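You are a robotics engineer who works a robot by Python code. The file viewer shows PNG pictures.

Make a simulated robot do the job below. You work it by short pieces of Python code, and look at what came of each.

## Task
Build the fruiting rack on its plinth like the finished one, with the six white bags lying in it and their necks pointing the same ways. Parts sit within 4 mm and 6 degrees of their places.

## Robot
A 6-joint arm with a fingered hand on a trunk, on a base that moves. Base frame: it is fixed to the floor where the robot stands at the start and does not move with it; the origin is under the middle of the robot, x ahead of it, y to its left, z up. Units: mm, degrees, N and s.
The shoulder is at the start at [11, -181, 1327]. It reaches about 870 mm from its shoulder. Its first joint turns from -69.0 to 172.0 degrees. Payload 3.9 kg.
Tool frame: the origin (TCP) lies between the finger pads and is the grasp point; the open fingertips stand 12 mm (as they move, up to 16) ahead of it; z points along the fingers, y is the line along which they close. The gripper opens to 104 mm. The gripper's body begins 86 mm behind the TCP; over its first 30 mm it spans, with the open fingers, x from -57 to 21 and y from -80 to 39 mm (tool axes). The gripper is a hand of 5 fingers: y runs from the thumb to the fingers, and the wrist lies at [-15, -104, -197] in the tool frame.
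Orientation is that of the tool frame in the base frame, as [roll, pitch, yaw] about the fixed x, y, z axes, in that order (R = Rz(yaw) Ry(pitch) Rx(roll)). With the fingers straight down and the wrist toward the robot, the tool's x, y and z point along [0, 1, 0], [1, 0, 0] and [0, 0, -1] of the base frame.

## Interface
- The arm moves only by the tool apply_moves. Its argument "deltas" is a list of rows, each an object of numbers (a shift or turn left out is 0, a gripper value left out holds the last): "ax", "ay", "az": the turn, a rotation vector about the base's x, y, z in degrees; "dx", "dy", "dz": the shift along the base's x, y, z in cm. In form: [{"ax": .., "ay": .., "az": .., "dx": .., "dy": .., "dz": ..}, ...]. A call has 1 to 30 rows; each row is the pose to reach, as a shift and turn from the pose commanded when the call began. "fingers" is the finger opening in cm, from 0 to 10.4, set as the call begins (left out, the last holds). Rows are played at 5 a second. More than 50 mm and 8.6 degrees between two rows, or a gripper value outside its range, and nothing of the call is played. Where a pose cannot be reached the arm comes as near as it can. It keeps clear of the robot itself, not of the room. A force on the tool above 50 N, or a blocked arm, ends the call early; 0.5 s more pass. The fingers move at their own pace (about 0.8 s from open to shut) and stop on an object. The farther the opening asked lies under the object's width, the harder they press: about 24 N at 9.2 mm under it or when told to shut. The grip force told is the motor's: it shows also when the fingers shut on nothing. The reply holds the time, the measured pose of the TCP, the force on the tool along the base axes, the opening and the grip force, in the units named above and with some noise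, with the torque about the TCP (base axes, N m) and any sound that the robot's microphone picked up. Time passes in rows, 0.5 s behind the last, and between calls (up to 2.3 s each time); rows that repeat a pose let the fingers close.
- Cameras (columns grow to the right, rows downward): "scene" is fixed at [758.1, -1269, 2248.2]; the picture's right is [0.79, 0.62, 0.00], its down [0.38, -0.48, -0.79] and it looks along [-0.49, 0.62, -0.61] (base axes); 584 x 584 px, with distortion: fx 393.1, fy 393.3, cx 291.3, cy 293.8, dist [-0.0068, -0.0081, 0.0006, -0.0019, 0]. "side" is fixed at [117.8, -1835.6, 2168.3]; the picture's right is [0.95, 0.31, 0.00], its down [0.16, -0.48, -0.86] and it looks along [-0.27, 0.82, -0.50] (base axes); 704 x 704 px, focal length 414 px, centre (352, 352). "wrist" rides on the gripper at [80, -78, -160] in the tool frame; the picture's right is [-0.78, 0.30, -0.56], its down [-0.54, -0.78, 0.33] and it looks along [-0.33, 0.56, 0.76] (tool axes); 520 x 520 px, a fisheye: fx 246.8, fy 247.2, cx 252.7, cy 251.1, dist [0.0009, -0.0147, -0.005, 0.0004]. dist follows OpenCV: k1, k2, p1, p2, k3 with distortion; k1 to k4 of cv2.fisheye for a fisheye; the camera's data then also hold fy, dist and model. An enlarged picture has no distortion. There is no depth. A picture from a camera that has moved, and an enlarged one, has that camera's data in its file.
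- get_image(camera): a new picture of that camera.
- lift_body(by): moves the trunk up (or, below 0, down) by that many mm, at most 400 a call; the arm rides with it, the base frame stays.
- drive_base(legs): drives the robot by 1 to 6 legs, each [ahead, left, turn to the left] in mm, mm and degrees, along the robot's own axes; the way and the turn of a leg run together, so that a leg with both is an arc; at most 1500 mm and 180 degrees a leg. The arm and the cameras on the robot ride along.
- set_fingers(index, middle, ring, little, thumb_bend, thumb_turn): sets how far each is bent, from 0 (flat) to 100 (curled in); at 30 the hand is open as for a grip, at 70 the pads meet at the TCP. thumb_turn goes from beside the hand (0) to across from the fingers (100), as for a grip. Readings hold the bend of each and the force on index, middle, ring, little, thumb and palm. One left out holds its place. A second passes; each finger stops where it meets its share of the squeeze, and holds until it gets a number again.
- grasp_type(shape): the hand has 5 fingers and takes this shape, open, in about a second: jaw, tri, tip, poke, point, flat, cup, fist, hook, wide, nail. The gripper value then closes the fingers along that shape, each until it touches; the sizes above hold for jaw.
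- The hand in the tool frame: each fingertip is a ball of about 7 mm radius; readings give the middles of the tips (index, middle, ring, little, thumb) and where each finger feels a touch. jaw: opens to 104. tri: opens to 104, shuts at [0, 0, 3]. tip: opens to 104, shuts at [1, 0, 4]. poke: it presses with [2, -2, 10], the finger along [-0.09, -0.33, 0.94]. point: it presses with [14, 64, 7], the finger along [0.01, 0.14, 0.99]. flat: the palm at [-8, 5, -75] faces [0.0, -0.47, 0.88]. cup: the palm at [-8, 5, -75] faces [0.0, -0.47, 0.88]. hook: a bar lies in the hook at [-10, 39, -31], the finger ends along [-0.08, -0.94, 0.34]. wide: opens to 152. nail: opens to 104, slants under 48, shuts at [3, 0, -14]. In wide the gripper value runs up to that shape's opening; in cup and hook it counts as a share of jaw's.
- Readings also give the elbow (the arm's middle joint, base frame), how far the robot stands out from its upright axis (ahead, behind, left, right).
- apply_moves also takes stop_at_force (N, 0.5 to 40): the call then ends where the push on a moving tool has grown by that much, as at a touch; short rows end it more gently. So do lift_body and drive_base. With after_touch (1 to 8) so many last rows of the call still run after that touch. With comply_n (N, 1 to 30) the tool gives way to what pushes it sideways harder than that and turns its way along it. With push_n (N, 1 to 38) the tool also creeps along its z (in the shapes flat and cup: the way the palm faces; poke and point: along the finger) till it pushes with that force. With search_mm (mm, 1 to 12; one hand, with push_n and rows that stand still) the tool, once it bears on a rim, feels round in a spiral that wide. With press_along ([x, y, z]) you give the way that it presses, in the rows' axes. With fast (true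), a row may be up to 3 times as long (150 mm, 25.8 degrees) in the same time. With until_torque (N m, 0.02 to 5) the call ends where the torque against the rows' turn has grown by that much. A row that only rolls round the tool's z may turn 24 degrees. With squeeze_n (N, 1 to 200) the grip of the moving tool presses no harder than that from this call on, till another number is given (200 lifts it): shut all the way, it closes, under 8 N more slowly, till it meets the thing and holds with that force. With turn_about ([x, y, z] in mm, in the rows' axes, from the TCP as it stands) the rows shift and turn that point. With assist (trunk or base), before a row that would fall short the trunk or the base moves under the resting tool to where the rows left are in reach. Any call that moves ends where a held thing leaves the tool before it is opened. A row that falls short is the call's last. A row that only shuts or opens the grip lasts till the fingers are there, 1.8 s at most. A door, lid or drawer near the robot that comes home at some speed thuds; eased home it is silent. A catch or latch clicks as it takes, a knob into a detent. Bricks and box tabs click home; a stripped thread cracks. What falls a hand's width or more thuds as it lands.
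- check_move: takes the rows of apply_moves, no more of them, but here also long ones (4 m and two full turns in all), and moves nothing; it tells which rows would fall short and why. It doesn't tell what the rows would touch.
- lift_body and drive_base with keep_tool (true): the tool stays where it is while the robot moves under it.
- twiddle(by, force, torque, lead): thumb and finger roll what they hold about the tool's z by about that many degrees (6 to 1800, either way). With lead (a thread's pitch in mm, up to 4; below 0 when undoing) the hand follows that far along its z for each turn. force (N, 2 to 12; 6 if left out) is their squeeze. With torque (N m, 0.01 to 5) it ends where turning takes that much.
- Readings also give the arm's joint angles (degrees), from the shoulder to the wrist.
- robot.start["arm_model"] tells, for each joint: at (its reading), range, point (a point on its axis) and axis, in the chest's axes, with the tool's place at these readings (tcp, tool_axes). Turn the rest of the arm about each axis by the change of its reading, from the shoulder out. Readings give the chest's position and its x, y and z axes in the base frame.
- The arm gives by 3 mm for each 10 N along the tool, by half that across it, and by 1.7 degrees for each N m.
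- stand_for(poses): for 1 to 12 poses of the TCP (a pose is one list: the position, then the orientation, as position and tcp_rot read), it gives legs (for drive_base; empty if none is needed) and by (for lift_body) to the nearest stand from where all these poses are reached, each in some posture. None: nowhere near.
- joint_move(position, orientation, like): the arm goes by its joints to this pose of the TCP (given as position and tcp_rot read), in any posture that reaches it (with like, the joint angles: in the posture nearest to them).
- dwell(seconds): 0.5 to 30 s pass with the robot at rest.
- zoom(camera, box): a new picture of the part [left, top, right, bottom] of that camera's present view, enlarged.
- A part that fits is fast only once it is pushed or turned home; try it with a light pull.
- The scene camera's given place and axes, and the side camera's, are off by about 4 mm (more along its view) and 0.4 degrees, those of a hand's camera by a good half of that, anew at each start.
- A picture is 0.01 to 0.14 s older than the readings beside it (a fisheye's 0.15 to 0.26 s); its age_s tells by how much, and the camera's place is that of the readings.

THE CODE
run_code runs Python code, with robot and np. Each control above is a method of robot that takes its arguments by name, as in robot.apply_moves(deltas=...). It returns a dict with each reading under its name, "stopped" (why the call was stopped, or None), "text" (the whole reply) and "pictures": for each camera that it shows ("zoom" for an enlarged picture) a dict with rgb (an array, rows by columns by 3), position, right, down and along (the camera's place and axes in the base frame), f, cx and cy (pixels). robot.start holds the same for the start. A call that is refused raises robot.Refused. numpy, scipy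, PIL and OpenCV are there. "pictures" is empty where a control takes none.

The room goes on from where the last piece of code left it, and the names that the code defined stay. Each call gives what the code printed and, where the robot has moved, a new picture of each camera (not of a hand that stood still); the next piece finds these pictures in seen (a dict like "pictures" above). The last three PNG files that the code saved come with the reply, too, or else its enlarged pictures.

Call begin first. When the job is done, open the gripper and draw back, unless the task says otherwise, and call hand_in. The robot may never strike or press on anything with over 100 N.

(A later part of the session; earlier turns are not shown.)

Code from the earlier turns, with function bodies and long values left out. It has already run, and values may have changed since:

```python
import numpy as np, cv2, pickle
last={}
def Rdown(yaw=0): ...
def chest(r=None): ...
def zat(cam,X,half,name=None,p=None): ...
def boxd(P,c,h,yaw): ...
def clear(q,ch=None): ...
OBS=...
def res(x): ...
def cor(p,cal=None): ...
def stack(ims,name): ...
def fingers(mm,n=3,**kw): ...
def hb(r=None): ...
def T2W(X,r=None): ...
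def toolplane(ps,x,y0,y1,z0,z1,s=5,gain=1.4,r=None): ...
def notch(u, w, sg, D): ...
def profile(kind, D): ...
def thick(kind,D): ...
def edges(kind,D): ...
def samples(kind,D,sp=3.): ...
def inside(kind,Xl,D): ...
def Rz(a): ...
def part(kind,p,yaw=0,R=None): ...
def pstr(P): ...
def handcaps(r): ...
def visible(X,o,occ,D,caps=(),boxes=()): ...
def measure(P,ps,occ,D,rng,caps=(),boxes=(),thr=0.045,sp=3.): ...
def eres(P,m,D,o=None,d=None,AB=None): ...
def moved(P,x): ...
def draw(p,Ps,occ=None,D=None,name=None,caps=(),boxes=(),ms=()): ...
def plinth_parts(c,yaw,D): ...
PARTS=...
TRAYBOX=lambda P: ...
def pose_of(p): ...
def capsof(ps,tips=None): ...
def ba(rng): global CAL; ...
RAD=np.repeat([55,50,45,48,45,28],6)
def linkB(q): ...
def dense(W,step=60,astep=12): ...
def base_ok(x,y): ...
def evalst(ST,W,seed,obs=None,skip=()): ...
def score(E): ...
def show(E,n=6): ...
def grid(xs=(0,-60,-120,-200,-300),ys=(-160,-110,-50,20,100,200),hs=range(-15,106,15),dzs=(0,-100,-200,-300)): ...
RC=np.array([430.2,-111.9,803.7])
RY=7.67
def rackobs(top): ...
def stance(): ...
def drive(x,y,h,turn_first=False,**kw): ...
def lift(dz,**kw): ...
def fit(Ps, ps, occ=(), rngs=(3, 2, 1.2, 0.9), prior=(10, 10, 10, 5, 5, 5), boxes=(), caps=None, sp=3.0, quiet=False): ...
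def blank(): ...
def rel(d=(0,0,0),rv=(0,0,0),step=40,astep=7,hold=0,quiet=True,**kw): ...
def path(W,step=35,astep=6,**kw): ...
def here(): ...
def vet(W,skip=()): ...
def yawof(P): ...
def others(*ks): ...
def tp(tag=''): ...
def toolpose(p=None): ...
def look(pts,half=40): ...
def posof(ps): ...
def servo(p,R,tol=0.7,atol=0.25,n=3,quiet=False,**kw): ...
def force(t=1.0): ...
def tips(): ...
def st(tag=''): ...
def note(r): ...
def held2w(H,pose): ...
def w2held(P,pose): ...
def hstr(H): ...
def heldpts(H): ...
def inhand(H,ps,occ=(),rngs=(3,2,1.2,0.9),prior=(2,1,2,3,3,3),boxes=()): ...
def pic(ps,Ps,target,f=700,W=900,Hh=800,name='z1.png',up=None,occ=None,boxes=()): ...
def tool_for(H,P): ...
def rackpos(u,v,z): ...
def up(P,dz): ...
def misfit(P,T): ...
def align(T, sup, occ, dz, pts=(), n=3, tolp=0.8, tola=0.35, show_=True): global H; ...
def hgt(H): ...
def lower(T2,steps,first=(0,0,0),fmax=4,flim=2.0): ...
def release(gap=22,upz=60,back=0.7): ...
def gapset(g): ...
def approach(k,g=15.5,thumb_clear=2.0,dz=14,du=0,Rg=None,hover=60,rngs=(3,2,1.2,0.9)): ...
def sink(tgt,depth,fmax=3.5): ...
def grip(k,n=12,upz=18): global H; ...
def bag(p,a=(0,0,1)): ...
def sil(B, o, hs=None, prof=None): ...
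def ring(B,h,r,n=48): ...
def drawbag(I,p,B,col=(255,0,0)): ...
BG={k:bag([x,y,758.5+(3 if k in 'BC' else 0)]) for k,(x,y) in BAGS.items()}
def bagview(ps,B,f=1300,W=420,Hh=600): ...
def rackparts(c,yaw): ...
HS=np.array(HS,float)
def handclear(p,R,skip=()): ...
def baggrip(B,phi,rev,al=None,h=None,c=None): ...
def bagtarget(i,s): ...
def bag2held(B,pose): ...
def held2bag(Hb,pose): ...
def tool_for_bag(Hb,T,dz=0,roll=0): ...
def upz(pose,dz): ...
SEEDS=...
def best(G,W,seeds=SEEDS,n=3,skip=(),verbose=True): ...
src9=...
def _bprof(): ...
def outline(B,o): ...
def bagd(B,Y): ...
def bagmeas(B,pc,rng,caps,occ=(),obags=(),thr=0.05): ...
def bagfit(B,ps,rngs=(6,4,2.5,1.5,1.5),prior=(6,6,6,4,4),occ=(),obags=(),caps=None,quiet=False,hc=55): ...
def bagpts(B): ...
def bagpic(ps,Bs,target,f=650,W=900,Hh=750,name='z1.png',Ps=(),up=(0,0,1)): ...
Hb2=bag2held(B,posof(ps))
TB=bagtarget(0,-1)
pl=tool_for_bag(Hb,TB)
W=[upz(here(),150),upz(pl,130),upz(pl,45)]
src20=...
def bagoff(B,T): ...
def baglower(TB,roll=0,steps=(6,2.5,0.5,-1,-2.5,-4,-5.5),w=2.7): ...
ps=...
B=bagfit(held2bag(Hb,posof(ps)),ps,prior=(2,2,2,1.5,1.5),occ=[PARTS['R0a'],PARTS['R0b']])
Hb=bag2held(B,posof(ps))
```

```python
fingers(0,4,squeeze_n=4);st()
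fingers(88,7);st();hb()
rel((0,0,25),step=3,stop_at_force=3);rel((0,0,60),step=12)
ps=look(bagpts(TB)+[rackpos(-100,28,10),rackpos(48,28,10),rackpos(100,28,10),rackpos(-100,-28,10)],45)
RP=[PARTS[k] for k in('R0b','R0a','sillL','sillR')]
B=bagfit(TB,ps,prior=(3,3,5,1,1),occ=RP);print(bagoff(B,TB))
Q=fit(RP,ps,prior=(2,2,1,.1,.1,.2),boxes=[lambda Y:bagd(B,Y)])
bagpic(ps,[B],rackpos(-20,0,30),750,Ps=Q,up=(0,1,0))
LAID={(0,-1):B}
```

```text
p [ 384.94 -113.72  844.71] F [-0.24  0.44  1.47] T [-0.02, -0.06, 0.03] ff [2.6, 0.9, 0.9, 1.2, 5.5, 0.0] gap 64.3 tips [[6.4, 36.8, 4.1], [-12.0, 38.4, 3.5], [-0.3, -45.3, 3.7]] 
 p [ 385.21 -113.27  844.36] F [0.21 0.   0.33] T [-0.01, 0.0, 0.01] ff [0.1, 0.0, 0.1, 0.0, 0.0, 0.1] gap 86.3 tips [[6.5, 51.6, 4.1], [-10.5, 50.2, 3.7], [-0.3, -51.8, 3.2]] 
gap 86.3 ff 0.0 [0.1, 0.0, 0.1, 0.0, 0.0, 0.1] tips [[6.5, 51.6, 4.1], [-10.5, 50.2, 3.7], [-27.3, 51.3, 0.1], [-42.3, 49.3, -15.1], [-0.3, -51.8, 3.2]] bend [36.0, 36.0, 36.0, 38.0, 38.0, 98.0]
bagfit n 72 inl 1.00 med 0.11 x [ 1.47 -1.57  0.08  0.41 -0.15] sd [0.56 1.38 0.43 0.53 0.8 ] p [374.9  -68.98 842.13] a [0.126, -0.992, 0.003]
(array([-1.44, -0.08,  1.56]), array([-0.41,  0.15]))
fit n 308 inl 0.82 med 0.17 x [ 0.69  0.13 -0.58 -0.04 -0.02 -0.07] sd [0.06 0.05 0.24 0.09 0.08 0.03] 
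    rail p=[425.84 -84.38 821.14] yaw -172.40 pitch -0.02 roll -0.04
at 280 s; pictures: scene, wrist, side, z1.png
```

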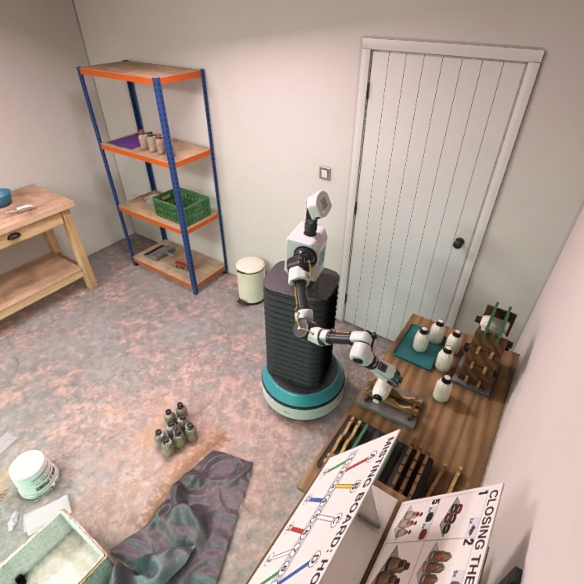

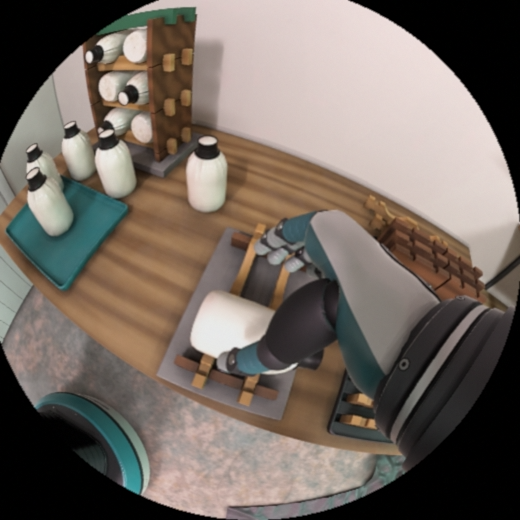

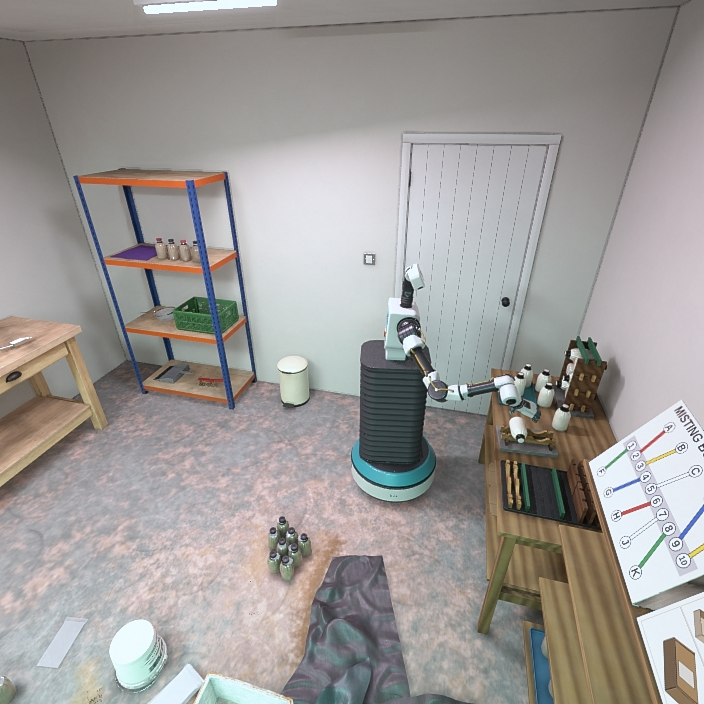

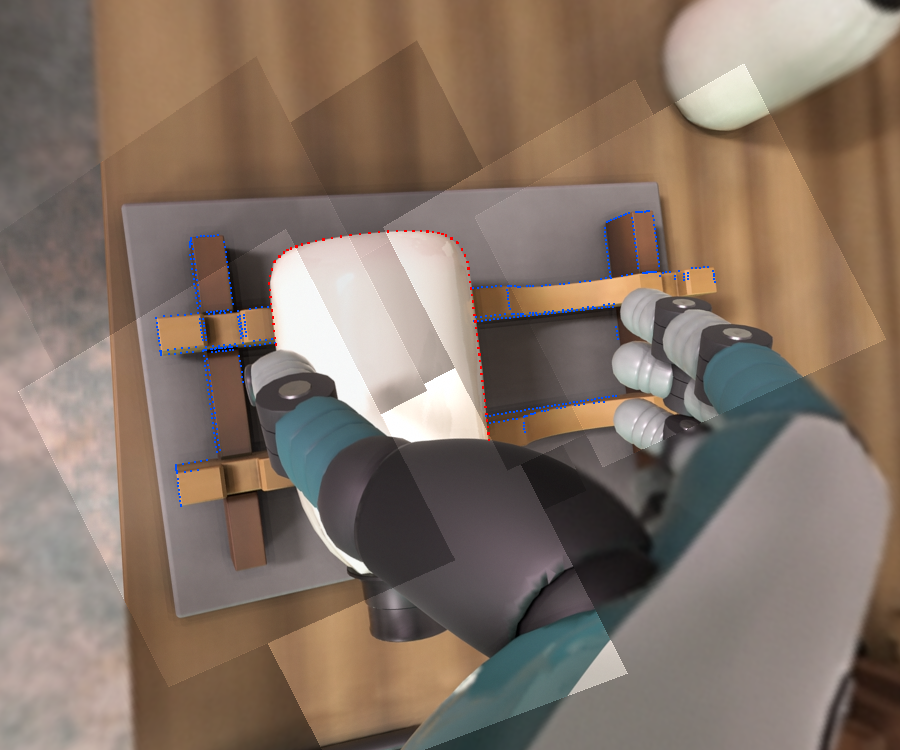

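```python
def capd(P,B,r0=37,r1=22):
    w=P-B['p'];h=w@B['a'];rr=np.linalg.norm(w-h[:,None]*B['a'],axis=1)
    f=lambda r,a,b:np.hypot(np.maximum(rr-r,0),np.maximum(np.maximum(a-h,h-b),0))+np.minimum(np.maximum(rr-r,np.maximum(a-h,h-b)),0)
    return np.minimum(f(r0,0,105),f(r1,100,139))
def laidobs(i,s): OBS['laid%d%+d'%(i,s)]=(lambda P,B=bagtarget(i,s):capd(P,B))
def rackobs(top): OBS['rack']=lambda P:np.minimum(boxd(P,(RC[0],RC[1],770),(130,85,10),RY),np.minimum(boxd(P,(RC[0],RC[1],(top+760)/2),(107,66,(top-760)/2),RY),boxd(P,(RC[0],RC[1],(top+760)/2),(123,35,(top-760)/2),RY)))
laidobs(0,-1);rackobs(822)
keep=dict(OBS);gone=[]
for k,top_ in (('B',822),('C',918),('E',918),('D',1014),('F',1014)):
    rackobs(top_)
    for rev in (0,1):
        print(k,rev,[(phi,handclear(*baggrip(BG[k],phi,rev),skip=['bag'+j for j in gone+[k]]+['table','teal'])[0][0]) for phi in range(-75,91,15)])
    gone.append(k)
OBS.clear();OBS.update(keep)
print(handclear(*baggrip(BG['B'],30,0),skip=['bagB'])[:3])
G=grid(xs=(-80,-160,-240,-320,-400),ys=(-60,20,100,200,300,400,500),hs=range(-15,91,15),dzs=(0,-140,-280,-400))
for phi in (10,30,50):
    g=baggrip(BG['B'],phi,0,al=20);Hb=bag2held(BG['B'],g);pl=tool_for_bag(Hb,bagtarget(0,1))
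    print(phi,'pick');best(G,[upz(g,170),g],seeds=SEEDS[3:4]+SEEDS[:1],n=2,skip=('bagB',))
    print('all');best(G,[g,upz(g,170),upz(pl,130),pl],seeds=SEEDS[3:4]+SEEDS[:1],n=2,skip=('bagB',))
print('place');best(G,[upz(pl,130),pl],seeds=SEEDS[:1],n=3);
```

```text
B 0 [(-75, -21), (-60, -8), (-45, 4), (-30, 7), (-15, 10), (0, 17), (15, 29), (30, 44), (45, 55), (60, 48), (75, 40), (90, 32)]
B 1 [(-75, -17), (-60, -11), (-45, -4), (-30, 1), (-15, 5), (0, 12), (15, 21), (30, 35), (45, 50), (60, 50), (75, 46), (90, 34)]
C 0 [(-75, 6), (-60, 21), (-45, 36), (-30, 52), (-15, 66), (0, 55), (15, 39), (30, 24), (45, 9), (60, -2), (75, -9), (90, -16)]
C 1 [(-75, -1), (-60, 11), (-45, 26), (-30, 42), (-15, 57), (0, 60), (15, 45), (30, 29), (45, 14), (60, 1), (75, -9), (90, -44)]
E 0 [(-75, -46), (-60, -51), (-45, -25), (-30, 11), (-15, 27), (0, 33), (15, 35), (30, 36), (45, 23), (60, 12), (75, -3), (90, -8)]
E 1 [(-75, -14), (-60, -7), (-45, -1), (-30, 9), (-15, 22), (0, 26), (15, 31), (30, 37), (45, 26), (60, -6), (75, -47), (90, -46)]
D 0 [(-75, 13), (-60, 18), (-45, 26), (-30, 38), (-15, 48), (0, 48), (15, 33), (30, 18), (45, 6), (60, -3), (75, -11), (90, -17)]
D 1 [(-75, 3), (-60, 11), (-45, 17), (-30, 27), (-15, 41), (0, 55), (15, 40), (30, 27), (45, 16), (60, 10), (75, -11), (90, -61)]
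F 0 [(-75, -84), (-60, -45), (-45, 12), (-30, 22), (-15, 12), (0, 2), (15, 5), (30, 6), (45, 0), (60, -55), (75, -104), (90, -85)]
F 1 [(-75, 22), (-60, 35), (-45, 31), (-30, 28), (-15, 8), (0, -43), (15, -89), (30, -91), (45, -45), (60, -9), (75, 9), (90, 21)]
[(6, 'teal', 19), (19, 'table', 19), (44, 'bagC', 0)]
10 pick
st [-400.  500.   15. -280.] score 1.71 mg 31 cl 60 sv 91 self 63 [ 56.   8.  82. -37. -68. 112.] [ 40.   8.  72. -47. -51. 133.]
st [-400.  300.   30. -280.] score 1.71 mg 26 cl 60 sv 103 self 55 [ 57.   3.  79. -54. -76. 122.] [ 42.   4.  70. -61. -64. 144.]
all
st [-400.  100.   45. -280.] score 0.72 mg 12 cl 60 sv 36 self 98 [ 54.   3.  48. -70. -74. 160.] [ 61.  50.  48.  11. -73.  -2.]
st [-320.   20.   45. -280.] score 0.62 mg 9 cl 60 sv 64 self 88 [ 54.  -9.  46. -79. -81. 163.] [ 40.  52.  83.  16. -91.  17.]
30 pick
st [-400.  500.   15. -280.] score 1.79 mg 40 cl 63 sv 93 self 76 [ 52.  19.  91.  -7. -64.  97.] [ 36.  17.  81. -16. -40. 110.]
st [-400.  100.   45. -280.] score 1.79 mg 30 cl 63 sv 97 self 67 [ 57.   7.  78. -46. -72. 119.] [ 42.   8.  69. -55. -58. 141.]
all
st [-400.  -60.   60. -280.] score 0.86 mg 15 cl 63 sv 43 self 114 [ 54.  12.  46. -62. -62. 157.] [ 45.  60.  60.  16. -80.  16.]
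st [-400.   20.   45. -280.] score 0.85 mg 21 cl 63 sv 42 self 92 [ 53.   1.  50. -67. -56. 151.] [ 66.  41.  47.   1. -75.   1.]
50 pick
st [-400.  500.    0. -280.] score 1.70 mg 29 cl 59 sv 86 self 93 [ 64.   6.  76.  19. -58.  66.] [ 51.   6.  68.  26. -39.  57.]
st [-400.  100.   45. -280.] score 1.70 mg 38 cl 59 sv 91 self 70 [ 52.  17.  90. -19. -67. 104.] [ 35.  15.  80. -30. -45. 122.]
all
st [-240.  400.   15. -280.] score 0.92 mg 14 cl 59 sv 48 self 22 [ 12.  13. 120.   1. -50.  91.] [ 58.  46.  61.  26. -75. -23.]
st [-400.  -60.   60. -280.] score 0.86 mg 22 cl 59 sv 43 self 99 [ 43.  19.  64. -42. -47. 138.] [ 45.  60.  60.  16. -80.  16.]
place
st [-240.  -60.   45.    0.] score 1.92 mg 33 cl 67 sv 101 self 71 [ 22.  30.  83.  -6. -82.  25.] [ 20.  23.  62. -14. -61.  31.]
st [-160.  300.   15.    0.] score 1.92 mg 48 cl 67 sv 97 self 93 [ 19.  38.  84.  17. -67.  -2.] [ 20.  29.  62.  11. -47.  -5.]
st [-160.  100.   30.    0.] score 1.92 mg 33 cl 67 sv 99 self 69 [  9.  33. 101.   2. -82.  19.] [  7.  24.  82.  -7. -60.  21.]
at 280 s; pictures: none, as the robot has not moved
```

```python
g=baggrip(BG['B'],42,0,al=15,h=63);Hb=bag2held(BG['B'],g);pl=tool_for_bag(Hb,bagtarget(0,1));print(handclear(*g,skip=['bagB'])[:3])
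G2=grid(xs=(-200,-240,-280,-320,-360),ys=range(100,551,50),hs=range(5,46,5),dzs=(-140,-210,-280,-350))
E=best(G2,[upz(g,170),g,upz(g,170),upz(pl,130),pl],seeds=[[40,15,0,90,-10,-50,100]],n=8,skip=('bagB',))
```

```text
[(8, 'teal', 19), (21, 'table', 19), (57, 'bagC', 0)]
st [-360.  100.   40. -280.] score 1.00 mg 21 cl 52 sv 58 self 25 [ 50.   1.  91. -38. -64. 109.] [ 53.  49.  64.  18. -81.   4.]
st [-360.  100.   40. -350.] score 0.99 mg 15 cl 52 sv 51 self 48 [ 61.   1.  93. -36. -72. 103.] [ 65.  49.  64.  15. -89.  -1.]
st [-360.  150.   40. -280.] score 0.98 mg 23 cl 52 sv 49 self 27 [ 46.   8.  99. -31. -68. 108.] [ 50.  55.  63.  25. -77.   2.]
st [-360.  100.   35. -350.] score 0.95 mg 17 cl 52 sv 48 self 47 [ 63.  -6.  88. -39. -68. 102.] [ 72.  40.  59.   8. -87.  -5.]
st [-360.  100.   35. -280.] score 0.94 mg 17 cl 52 sv 59 self 23 [ 53.  -6.  87. -41. -60. 108.] [ 61.  39.  58.  10. -80.  -1.]
st [-360.  100.   45. -210.] score 0.93 mg 20 cl 52 sv 46 self 25 [ 38.   9.  91. -39. -60. 121.] [ 34.  57.  65.  26. -70.  13.]
st [-360.  100.   45. -280.] score 0.91 mg 21 cl 52 sv 46 self 35 [ 48.   9.  96. -35. -68. 112.] [ 40.  61.  70.  30. -78.  12.]
st [-360.  100.   45. -350.] score 0.86 mg 14 cl 52 sv 43 self 57 [ 59.   9.  97. -32. -76. 105.] [ 53.  62.  70.  27. -88.   6.]
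at 280 s; pictures: none, as the robot has not moved
```

```python
src21='''
def bodypts(extra=None):
    cp,cR=chest();L=linkB(np.array([last['joint angles']],float))[0]@cR.T+cp;p,R=here()
    P=np.r_[L,p+R.apply(HS[:,:3])];r=np.r_[RAD,HS[:,3]]
    if extra is not None: P=np.r_[P,p+R.apply(extra[:,:3])];r=np.r_[r,extra[:,3]]
    return P,r
def drivecheck(x,y,h,turn_first=False,extra=None,dz=0):
    x0,y0,h0=last['robot x, y, heading'];P,r=bodypts(extra);Pl=(P-[x0,y0,0])@Rz(h0);best=(999,);ts=np.linspace(0,1,12)
    seq=[(x0,y0,h0+(h-h0)*t) for t in ts]+[(x0+(x-x0)*t,y0+(y-y0)*t,h) for t in ts] if turn_first else [(x0+(x-x0)*t,y0+(y-y0)*t,h0) for t in ts]+[(x,y,h0+(h-h0)*t) for t in ts]
    okb=base_ok(np.array([s[0] for s in seq]),np.array([s[1] for s in seq])).all()
    for a,b,c in seq:
        Q=Pl@Rz(c).T+[a,b,dz]
        for k,f in OBS.items():
            d=(f(Q)-r).min()
            if d<best[0]: best=(round(float(d)),k)
    end=(here()[0]-[x0,y0,0])@Rz(h0)@Rz(h).T+[x,y,dz]
    return best,bool(okb),end
def relocate(x,y,h,extra=None,minc=35):
    res=[(drivecheck(x,y,h,tf,extra),tf) for tf in (False,True)];res.sort(key=lambda a:-a[0][0][0]);(b,okb,end),tf=res[0];print('drive clearance',b,okb,'tool ends at',end)
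    if b[0]<minc or not okb: raise RuntimeError('no room')
    r=drive(x,y,h,turn_first=tf)
    if r and r['stopped']: raise RuntimeError(r['stopped'])
def handvet(W,skip=(),extra=None):
    best=(999,)
    for p,R in dense([here()]+list(W),20,5):
        c=handclear(p,R,skip)[0]
        if extra is not None:
            P=p+R.apply(extra[:,:3])
            c=min([c]+[(round(float((f(P)-extra[:,3]).min())),k,'held') for k,f in OBS.items() if k not in skip],key=lambda a:a[0])
        if c[0]<best[0]: best=c+(np.round(p).tolist(),)
    print('hand clearance',best);return best[0]
def bagsph(Hb): return np.array([np.r_[Hb['p']+Hb['a']*h,r] for h,r in ((20,41),(50,38),(80,38),(120,24))])
'''
open('h21.py','w').write(src21); exec(src21)
W=[([385,-100,1010],Rdown(10))]
if vet(W):
    path(W);lift(-280,keep_tool=True);print(last['chest axes'],last['joint angles'])
    relocate(-360,100,40)
    W=[upz(g,190)];print(vet(W),handvet(W))
blank()
```

```text
st [-279.  201.   15. -140.] score 1.29 mg 19 cl 144 sv 71 self 154 [ 37.  50.  76.  70. -76.   6.] [ 46.  40.  91.  37. -96.   4.]
every row is in reach
 pos [ 385.4  -98.5 1009.7] rot [-179.7   -0.4   99.8] F [-0.2 -0.2  0.3] T [-0.03, 0.0, 0.01] gap 86.3 ff 0.0 stop: None
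lift [-256.6, 200.8, 1072.0] pos [ 386.   -98.6 1010.3] rot [-180.     0.    99.9] F [-0.1  0.1  0.2] T [0.01, 0.01, 0.02] gap 86.3 ff 0.1 stop: None
[[0.9462, 0.2528, -0.2018], [-0.2574, 0.9663, 0.0036], [0.1959, 0.0486, 0.9794]] [69.0, 40.0, 0.0, 94.6, 37.6, -114.0, 5.7]
drive clearance (122, 'laid0-1') True tool ends at [ 369.63  109.77 1010.3 ]
drive [-359.6, 98.5, 40.2] pos [ 368.7  115.2 1009.4] rot [-179.9    0.1  125.2] F [ 0.2  0.2 -0.2] T [-0.06, 0.02, -0.02] gap 86.3 ff 0.1 stop: None
st [-360.   98.   40. -254.] score 0.26 mg 4 cl 155 sv 81 self 82 [  68.   37.   88.   33. -111.    2.] [ 49.   1.  90. -39. -63. 110.]
every row is in reach
hand clearance (81, 'bagB', 19, [389.0, 295.0, 1014.0])
True 81
at 287 s; pictures: scene, wrist, side, b.png
```

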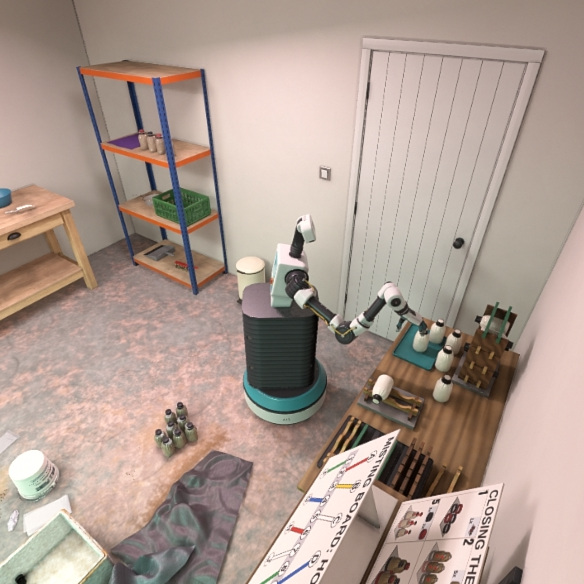

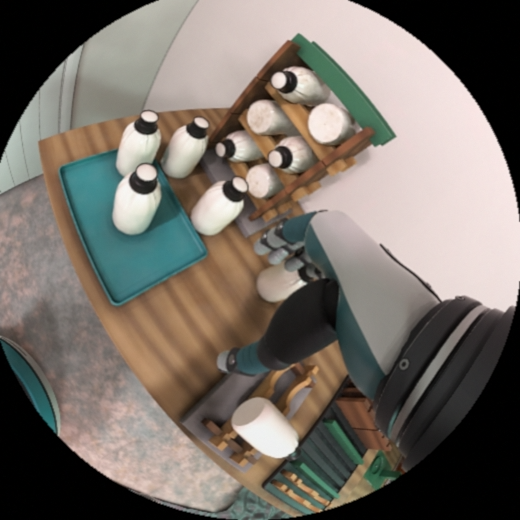

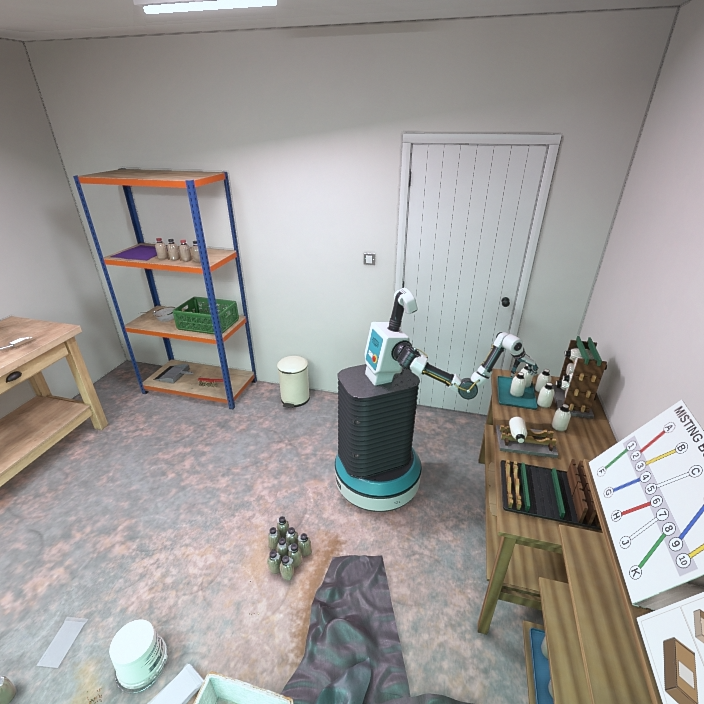

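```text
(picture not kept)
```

```python
src9=src9.replace("0.15-0.03*ST[:,3:4]","0.15+0.064*np.maximum(0,-ST[:,3:4]-73)").replace("-26.8-0.11*ST[:,3]","-26.8+0.265*np.maximum(0,-ST[:,3]-73)");open('h9.py','w').write(src9);exec(src9)
fingers(104,5)
ps=look(bagpts(BG['B']),45);B1=bagfit(BG['B'],ps,prior=(6,6,1,.2,.2))
W=[upz(g,170)]
if vet(W):
    path(W);servo(*upz(g,130),n=1)
    ps=look(bagpts(BG['B']),50);B2=bagfit(BG['B'],ps,prior=(6,6,1,.2,.2));bagpic(ps,[B2],B2['p']+[0,0,70])
    show(evalst([stance()],[here(),g,upz(g,170),upz(pl,130),pl],last['joint angles'],skip=('bagB',)))
```

```text
bagfit n 158 inl 0.85 med 0.29 x [-0.37 -0.43  0.29  0.12 -0.15] sd [0.3  0.35 0.69 0.15 0.16] p [390.49 296.29 761.79] a [-0.002, 0.003, 1.0]
st [-360.   99.   40. -254.] score 0.17 mg 3 cl 142 sv 74 self 79 [  68.   41.   93.   39. -112.    5.] [ 49.   2.  95. -39. -64. 110.]
every row is in reach
 pos [389.8 295.9 994.2] rot [-179.7  -75.    41.5] F [-0.3  0.1 -0.4] T [0.02, 0.0, 0.01] gap 104.0 ff 0.0 stop: None
servo 1 at [389.26 296.42 953.47] err [-0.   -1.08  1.03] [-0.02 -0.44 -0.32] F [-0.3, 0.3, -0.2]
bagfit n 11 inl 1.00 med 0.07 x [-2.97 -2.25  0.05  0.    0.  ] sd [0.66 0.71 1.   0.2  0.2 ] p [392.97 298.26 761.55] a [-0.0, -0.0, 1.0]
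st [-360.   99.   40. -255.] score 0.93 mg 21 cl 52 sv 59 self 23 [ 44.   2.  94. -40. -60. 114.] [ 47.  53.  70.  23. -79.   9.]
at 295 s; pictures: scene, wrist, side, z1.png
```

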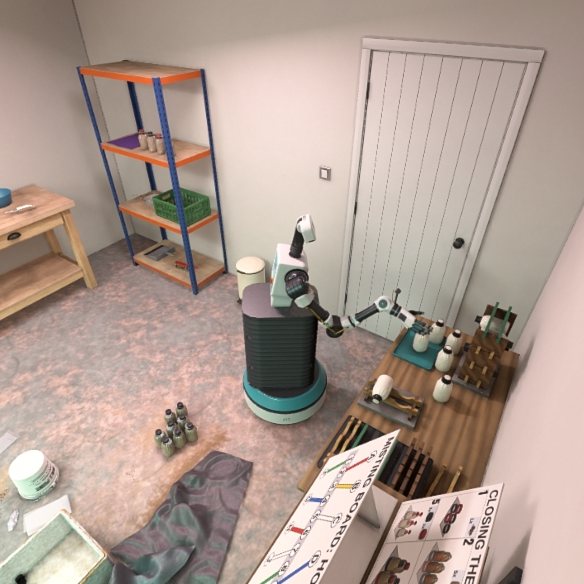

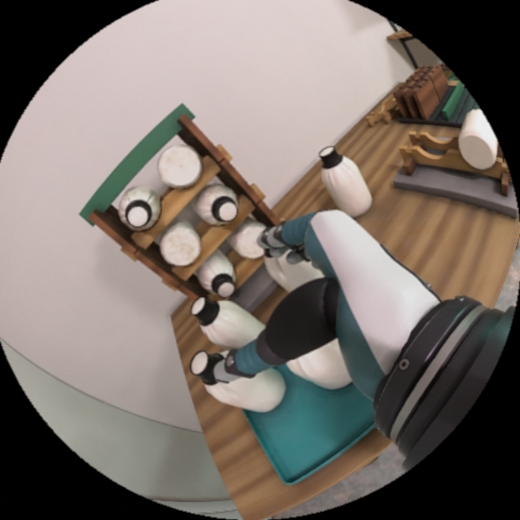

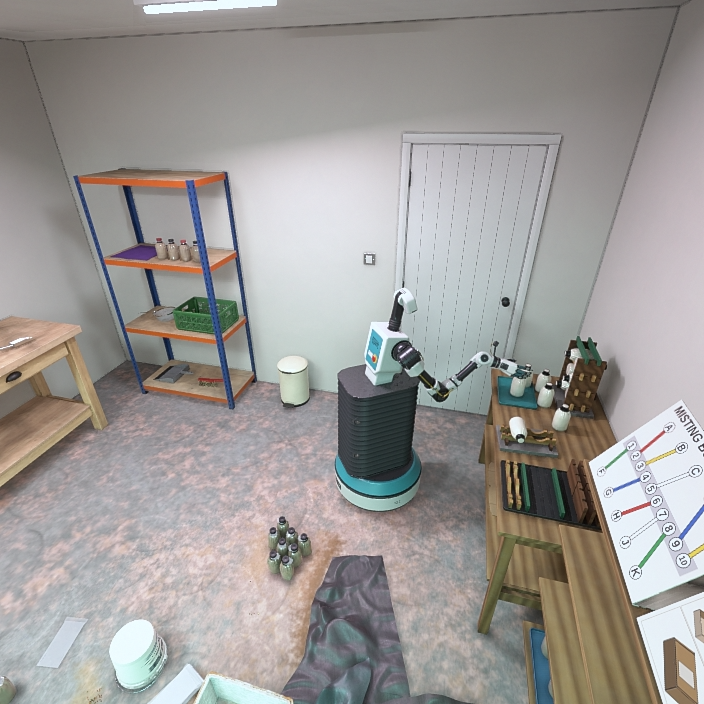

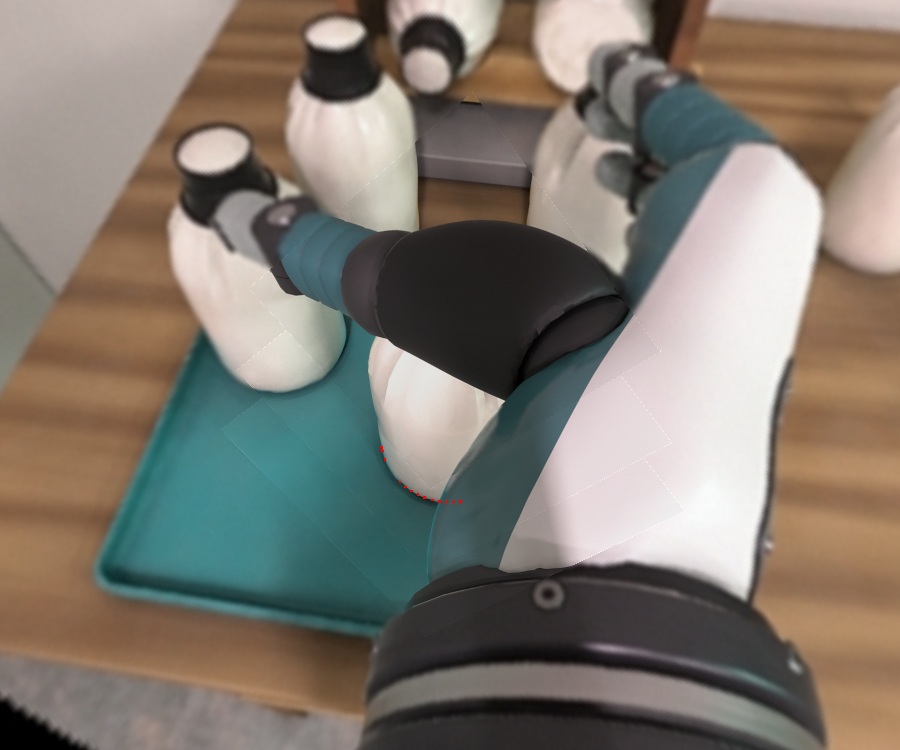

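```python
src22='''
def bagdown(k,g):
    path([upz(g,75)],step=15);servo(*upz(g,60),n=1)
    r=rel(g[0]+[0,0,6]-toolpose()[0],step=5,stop_at_force=4)
    if r['stopped']: raise RuntimeError('touch')
    servo(*g,n=2,stop_at_force=4);st()
    ps=look(bagpts(BG[k]),55);B=bagfit(BG[k],ps,prior=(2,2,1,.2,.2));Hb=bag2held(B,posof(ps));print(Hb)
    bagpic(ps,[B],B['p']+[0,0,60],500);zat('side',T2W([0,0,-40]),40,'z2.png')
    return Hb
def baggrab(Hb,k,n=16):
    fingers(82,5);hb()
    fingers(0,10,squeeze_n=5);hb()
    fingers(0,6,squeeze_n=n);st('grip');print([l for l in last['text'].split('\\n') if l.startswith('touch')])
    rel((0,0,14),step=2,hold=5);st()
    Hb=dict(Hb,p=Hb['p']+[0,-2,0]);ps=look(bagpts(held2bag(Hb,toolpose())),55)
    B=bagfit(held2bag(Hb,posof(ps)),ps,prior=(3,3,2,2,2));Hb=bag2held(B,posof(ps));print(Hb)
    bagpic(ps,[B],B['p']+[0,0,60],500);zat('side',T2W([0,0,-40]),40,'z2.png')
    OBS.pop('bag'+k);BG.pop(k);return Hb
'''
open('h22.py','w').write(src22); exec(src22)
BG['B']=bag([390.4,296.2,761.7]);g=baggrip(BG['B'],42,0,al=15,h=63)
Hb=bagdown('B',g)
```

```text
pos [386.9 295.7 902.3] rot [178.8 -75.5  42.9] F [ 0.  -0.1  0.8] T [0.05, -0.02, -0.01] gap 104.0 ff 0.2 stop: None
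servo 1 at [390.3  294.04 883.  ] err [-0.64  1.49  1.7 ] [ 0.21 -0.05 -0.21] F [0.2, -0.3, 0.5]
servo 2 at [390.46 296.49 824.83] err [-0.81 -0.96 -0.13] [ 0.05 -0.26 -0.  ] F [-0.8, 0.5, 0.4]
 p [390.46 296.49 824.83] F [-0.15  0.35  0.26] T [0.01, 0.02, 0.0] ff [0.0, 0.0, 0.1, 0.0, 0.0, 0.0] gap 104.0 tips [[5.9, 57.9, 3.0], [-10.3, 59.0, 5.8], [-0.1, -60.6, 2.4]] 
bagfit n 122 inl 0.84 med 0.31 x [-0.83 -1.68  2.94 -0.01 -0.07] sd [0.78 0.26 0.28 0.2  0.17] p [391.22 297.81 764.64] a [0.0, 0.001, 1.0]
{'p': array([-57.83,  -0.2 ,  17.17]), 'a': array([ 0.97, -0.  , -0.26])}
at 301 s; pictures: scene, wrist, side, z1.png, z2.png
```

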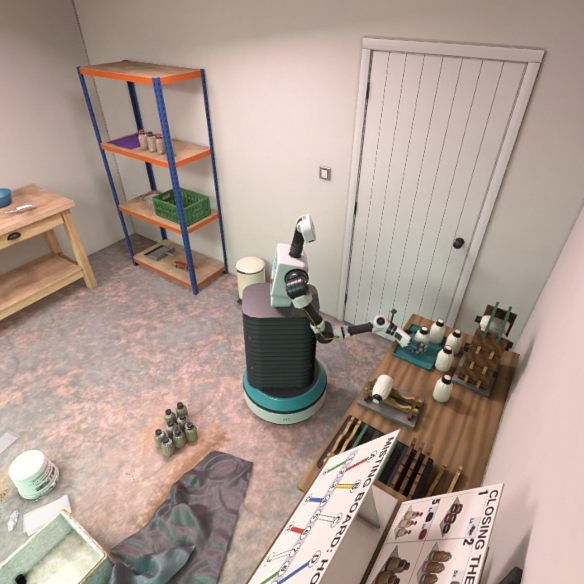

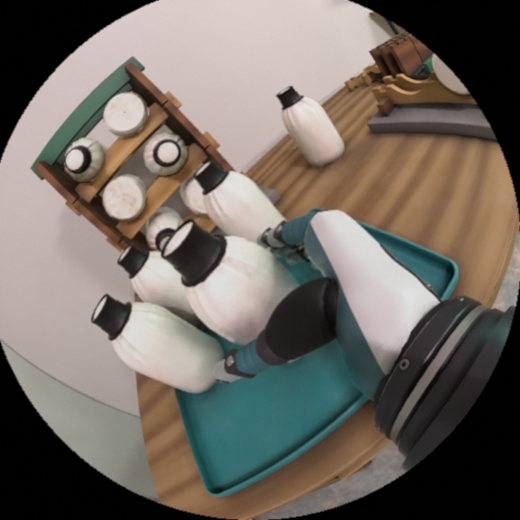

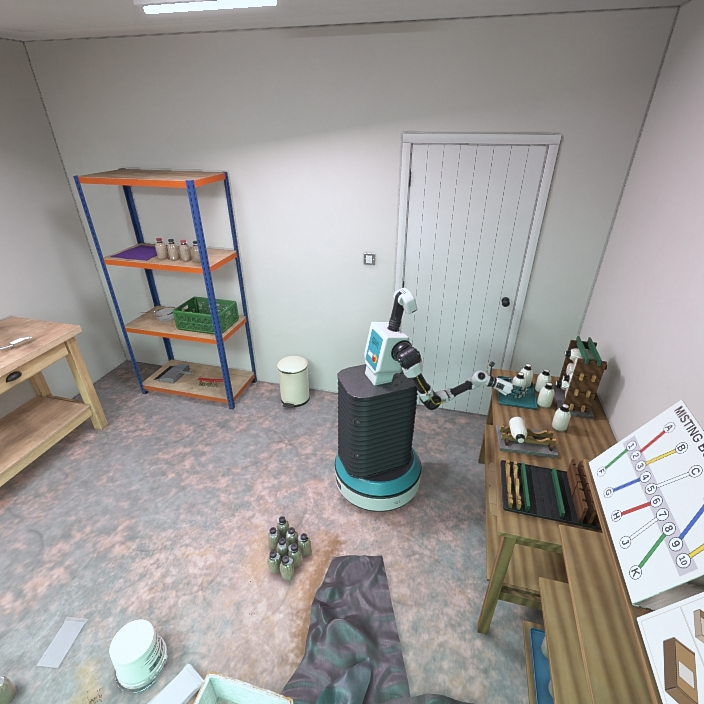

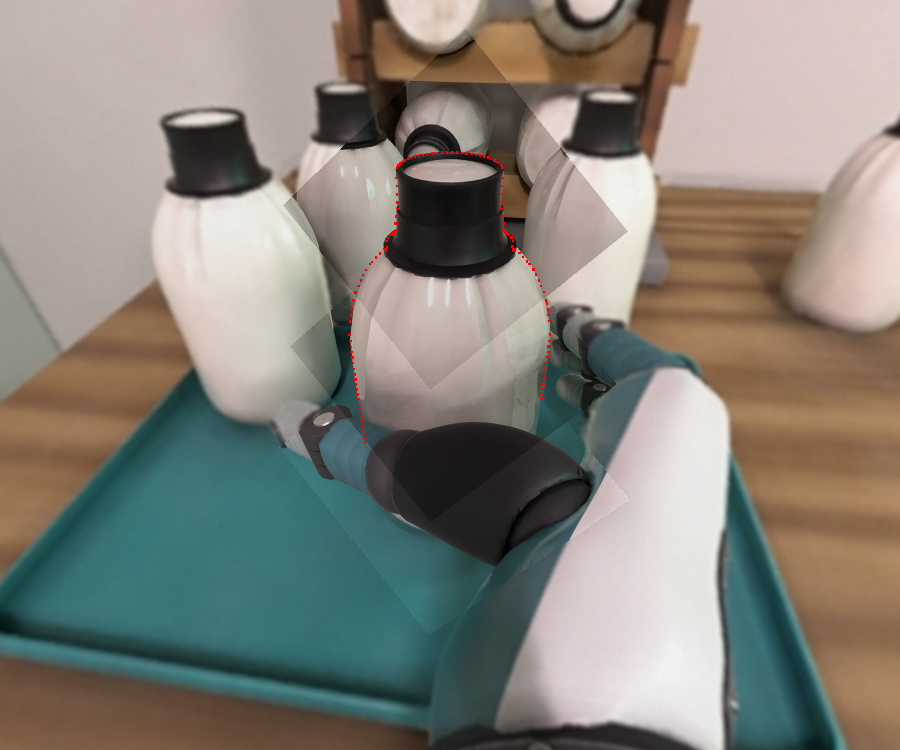

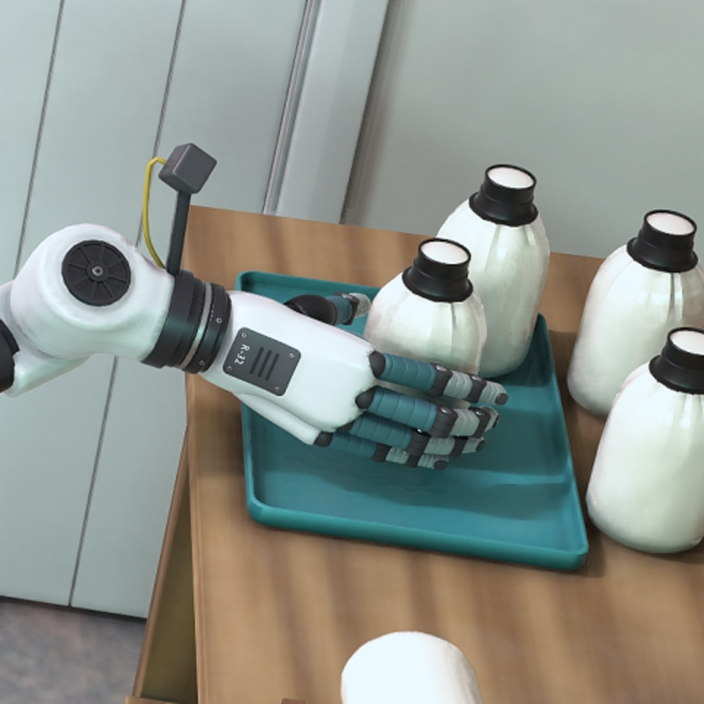

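```python
Hb=baggrab(Hb,'B')
```

```text
gap 82.3 ff 0.0 [0.1, 0.0, 0.0, 0.0, 0.1, 0.1] tips [[6.3, 48.4, 4.0], [-11.2, 47.2, 4.4], [-27.2, 47.7, -0.4], [-43.4, 48.4, -15.2], [0.4, -48.4, 2.8]] bend [39.0, 38.0, 39.0, 38.0, 38.0, 99.0]
gap 67.0 ff 5.2 [2.8, 1.1, 0.7, 0.0, 4.5, 0.1] tips [[6.0, 39.3, 3.8], [-11.0, 39.4, 2.1], [-28.1, 40.5, 1.1], [-42.8, 36.0, -12.3], [-0.3, -43.4, 3.7]] bend [46.0, 45.0, 45.0, 49.0, 43.0, 99.0]
grip p [390.45 296.53 824.71] F [-0.31  0.17 -0.07] T [-0.02, 0.05, 0.0] ff [9.3, 4.4, 1.8, 0.1, 15.5, 0.1] gap 66.4 tips [[6.0, 39.3, 3.8], [-10.3, 40.1, 3.0], [-0.3, -42.1, 3.0]] 
['touch: [[5.3, 34.2, 3.4], [-10.9, 35.5, 3.3], [-26.6, 35.0, 1.3], -, [0.1, -36.7, 4.3]]']
 p [391.1  295.65 839.64] F [-0.13 -0.06 -2.5 ] T [-0.04, -0.03, -0.02] ff [9.6, 4.4, 1.5, 0.1, 15.3, 0.0] gap 66.7 tips [[4.6, 38.8, 3.3], [-10.3, 40.1, 3.0], [-0.3, -42.1, 3.0]] 
bagfit n 109 inl 0.61 med 0.47 x [-1.17  0.35 -0.31 -0.7   1.08] sd [1.18 0.45 0.36 1.64 0.52] p [391.12 299.08 778.88] a [0.011, -0.019, 1.0]
{'p': array([-57.9 ,  -2.36,  18.06]), 'a': array([ 0.96,  0.02, -0.27])}
at 311 s; pictures: scene, wrist, side, z1.png, z2.png
```

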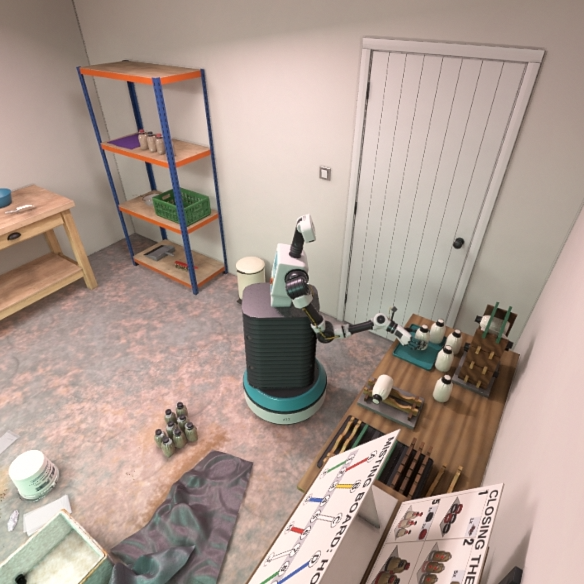

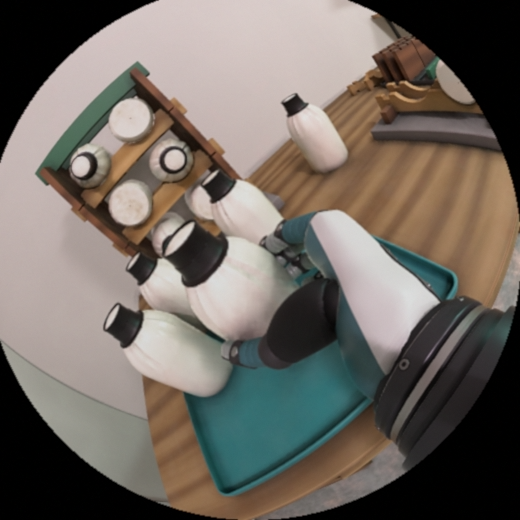

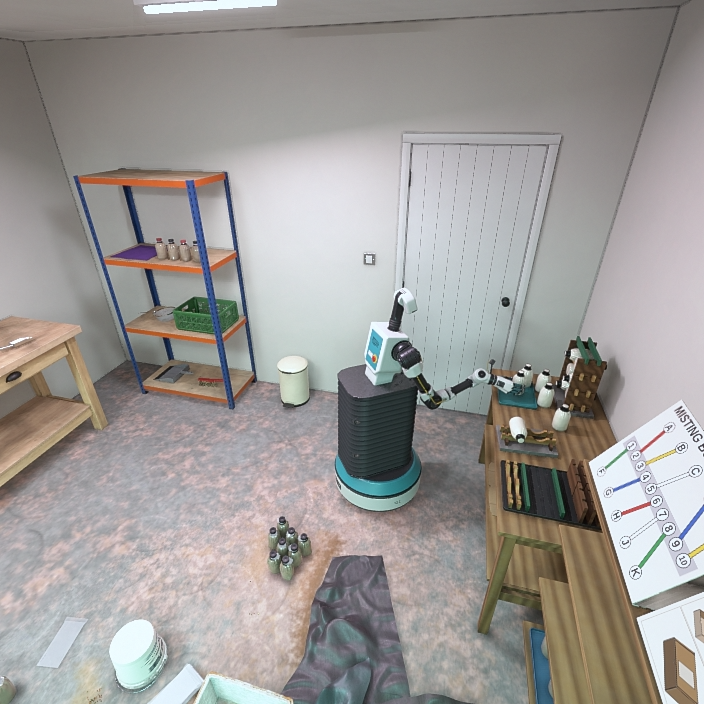

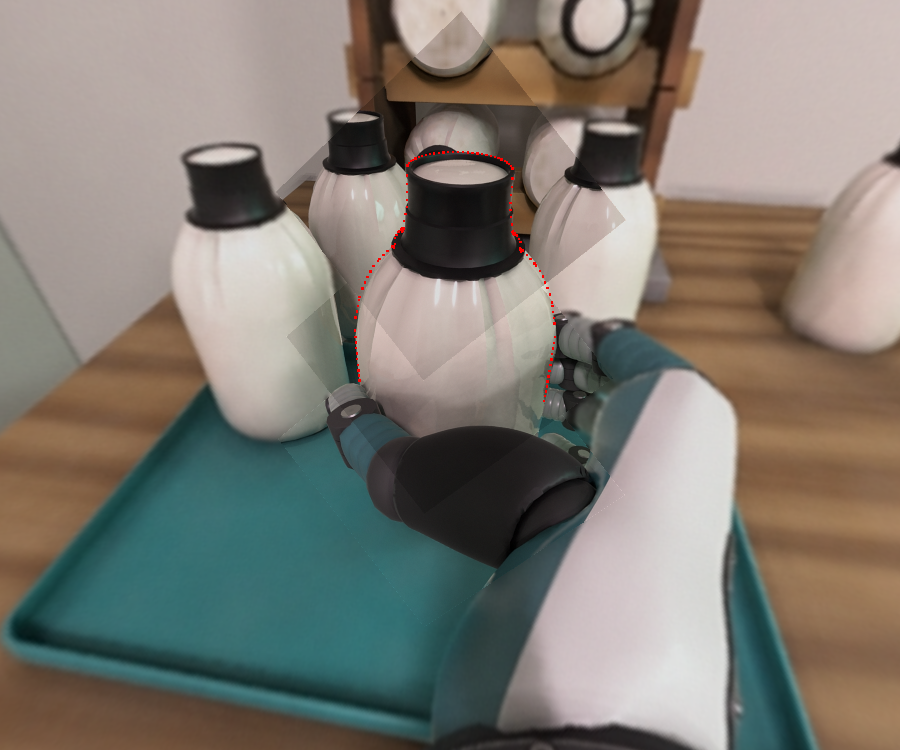

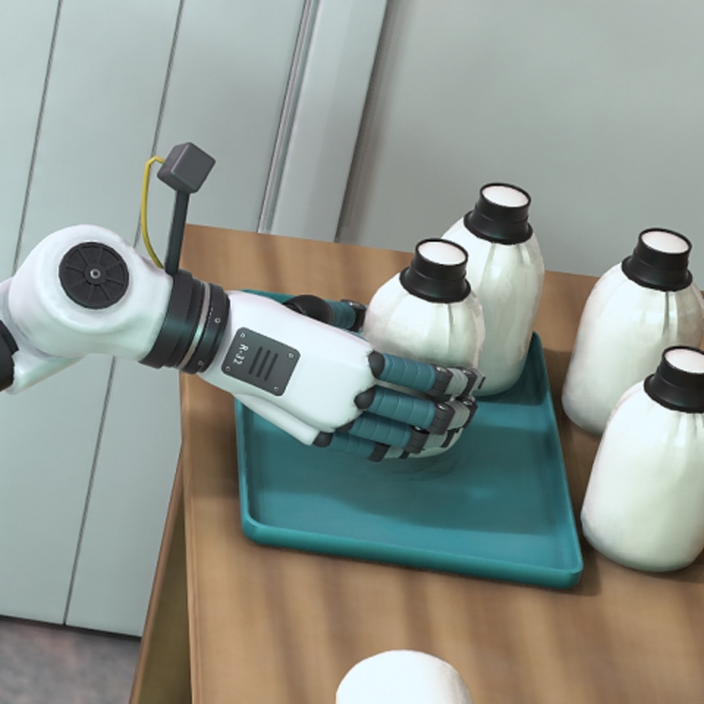

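```python
src23='''
def railsof(i): return [PARTS[k] for k in ('R%db'%i,'R%da'%i)]
def bagalign(TB,i,dz,prior=(3,3,2,2,2),show_=True):
    global Hb
    ps=look(bagpts(held2bag(Hb,toolpose()))+[rackpos(u,v,10+96*i) for u,v in ((-100,28),(0,28),(100,28),(-100,-28))],48)
    RP=railsof(i);occ=[P for k,P in PARTS.items() if k[0] in 'RWs']
    B=bagfit(held2bag(Hb,posof(ps)),ps,prior=prior,occ=occ,obags=list(LAID.values()));Hb=bag2held(B,posof(ps));print(Hb,bagoff(B,TB))
    bx=[(lambda Y,b=b:bagd(b,Y)) for b in [B]+list(LAID.values())]
    Q=fit(RP,ps,[P for P in occ if not any(P is q for q in RP)],prior=(2,2,1,.1,.1,.2),boxes=bx);sh=(Q[0]['p']+Q[1]['p']-RP[0]['p']-RP[1]['p'])/2;print('rails seen shifted',Rz(RY).T@sh)
    if show_: bagpic(ps,[B]+list(LAID.values()),T2W([20,0,10]),550,Ps=Q,up=(0,1,0))
    return sh
'''
open('h23.py','w').write(src23); exec(src23)
TB=bagtarget(0,1);pl=tool_for_bag(Hb,TB)
W=[upz(here(),160),upz(pl,140),upz(pl,50)]
if vet(W) and handvet(W[:2],skip=('teal','table'),extra=bagsph(Hb))>15:
    path(W,step=20,astep=4);st();hb()
    sh=bagalign(TB,0,50)
    zat('side',T2W([0,0,0]),35,'z2.png')
```

```text
st [-360.   99.   40. -255.] score 1.04 mg 20 cl 66 sv 59 self 26 [ 35.   3.  83. -50. -46. 133.] [ 54.  53.  70.  22. -84.   4.]
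every row is in reach
hand clearance (33, 'bagC', 'held', [390.0, 296.0, 840.0])
 pos [478.5 -96.9 894.7] rot [179.9  15.3  98.6] F [ 0.1  0.3 -2.6] T [-0.02, 0.0, -0.02] gap 65.3 ff 15.6 stop: None
 p [477.95 -96.18 894.31] F [ 0.1  0.3 -2.6] T [-0.02, 0.0, -0.02] ff [8.9, 5.4, 2.0, 0.0, 15.9, 0.0] gap 65.3 tips [[5.6, 38.6, 4.3], [-10.8, 39.1, 3.5], [-0.3, -42.1, 3.0]] 
gap 65.3 ff 15.6 [8.9, 5.4, 2.0, 0.0, 15.9, 0.0] tips [[5.6, 38.6, 4.3], [-10.8, 39.1, 3.5], [-28.3, 39.3, -0.7], [-43.7, 34.5, -11.7], [-0.3, -42.1, 3.0]] bend [46.0, 46.0, 46.0, 51.0, 45.0, 99.0]
bagfit n 114 inl 0.78 med 0.34 x [ 0.19 -0.51  0.08 -0.26  0.64] sd [0.7  0.99 0.34 0.94 1.49] p [ 485.16 -156.52  893.16] a [-0.137, 0.991, -0.01]
{'p': array([-58.12,  -1.92,  16.95]), 'a': array([ 0.97,  0.01, -0.25])} (array([ 0.34, -1.56, 51.95]), array([-0.2 , -0.59]))
fit n 212 inl 0.83 med 0.12 x [ 0.46  2.89 -1.15  0.02 -0.01 -0.1 ] sd [0.14 0.17 0.31 0.08 0.09 0.06] 
    rail p=[426.44 -87.07 820.54] yaw -172.43 pitch -0.01 roll 0.02
rails seen shifted [-0.46 -2.89 -1.15]
at 321 s; pictures: scene, wrist, side, z1.png, z2.png
```

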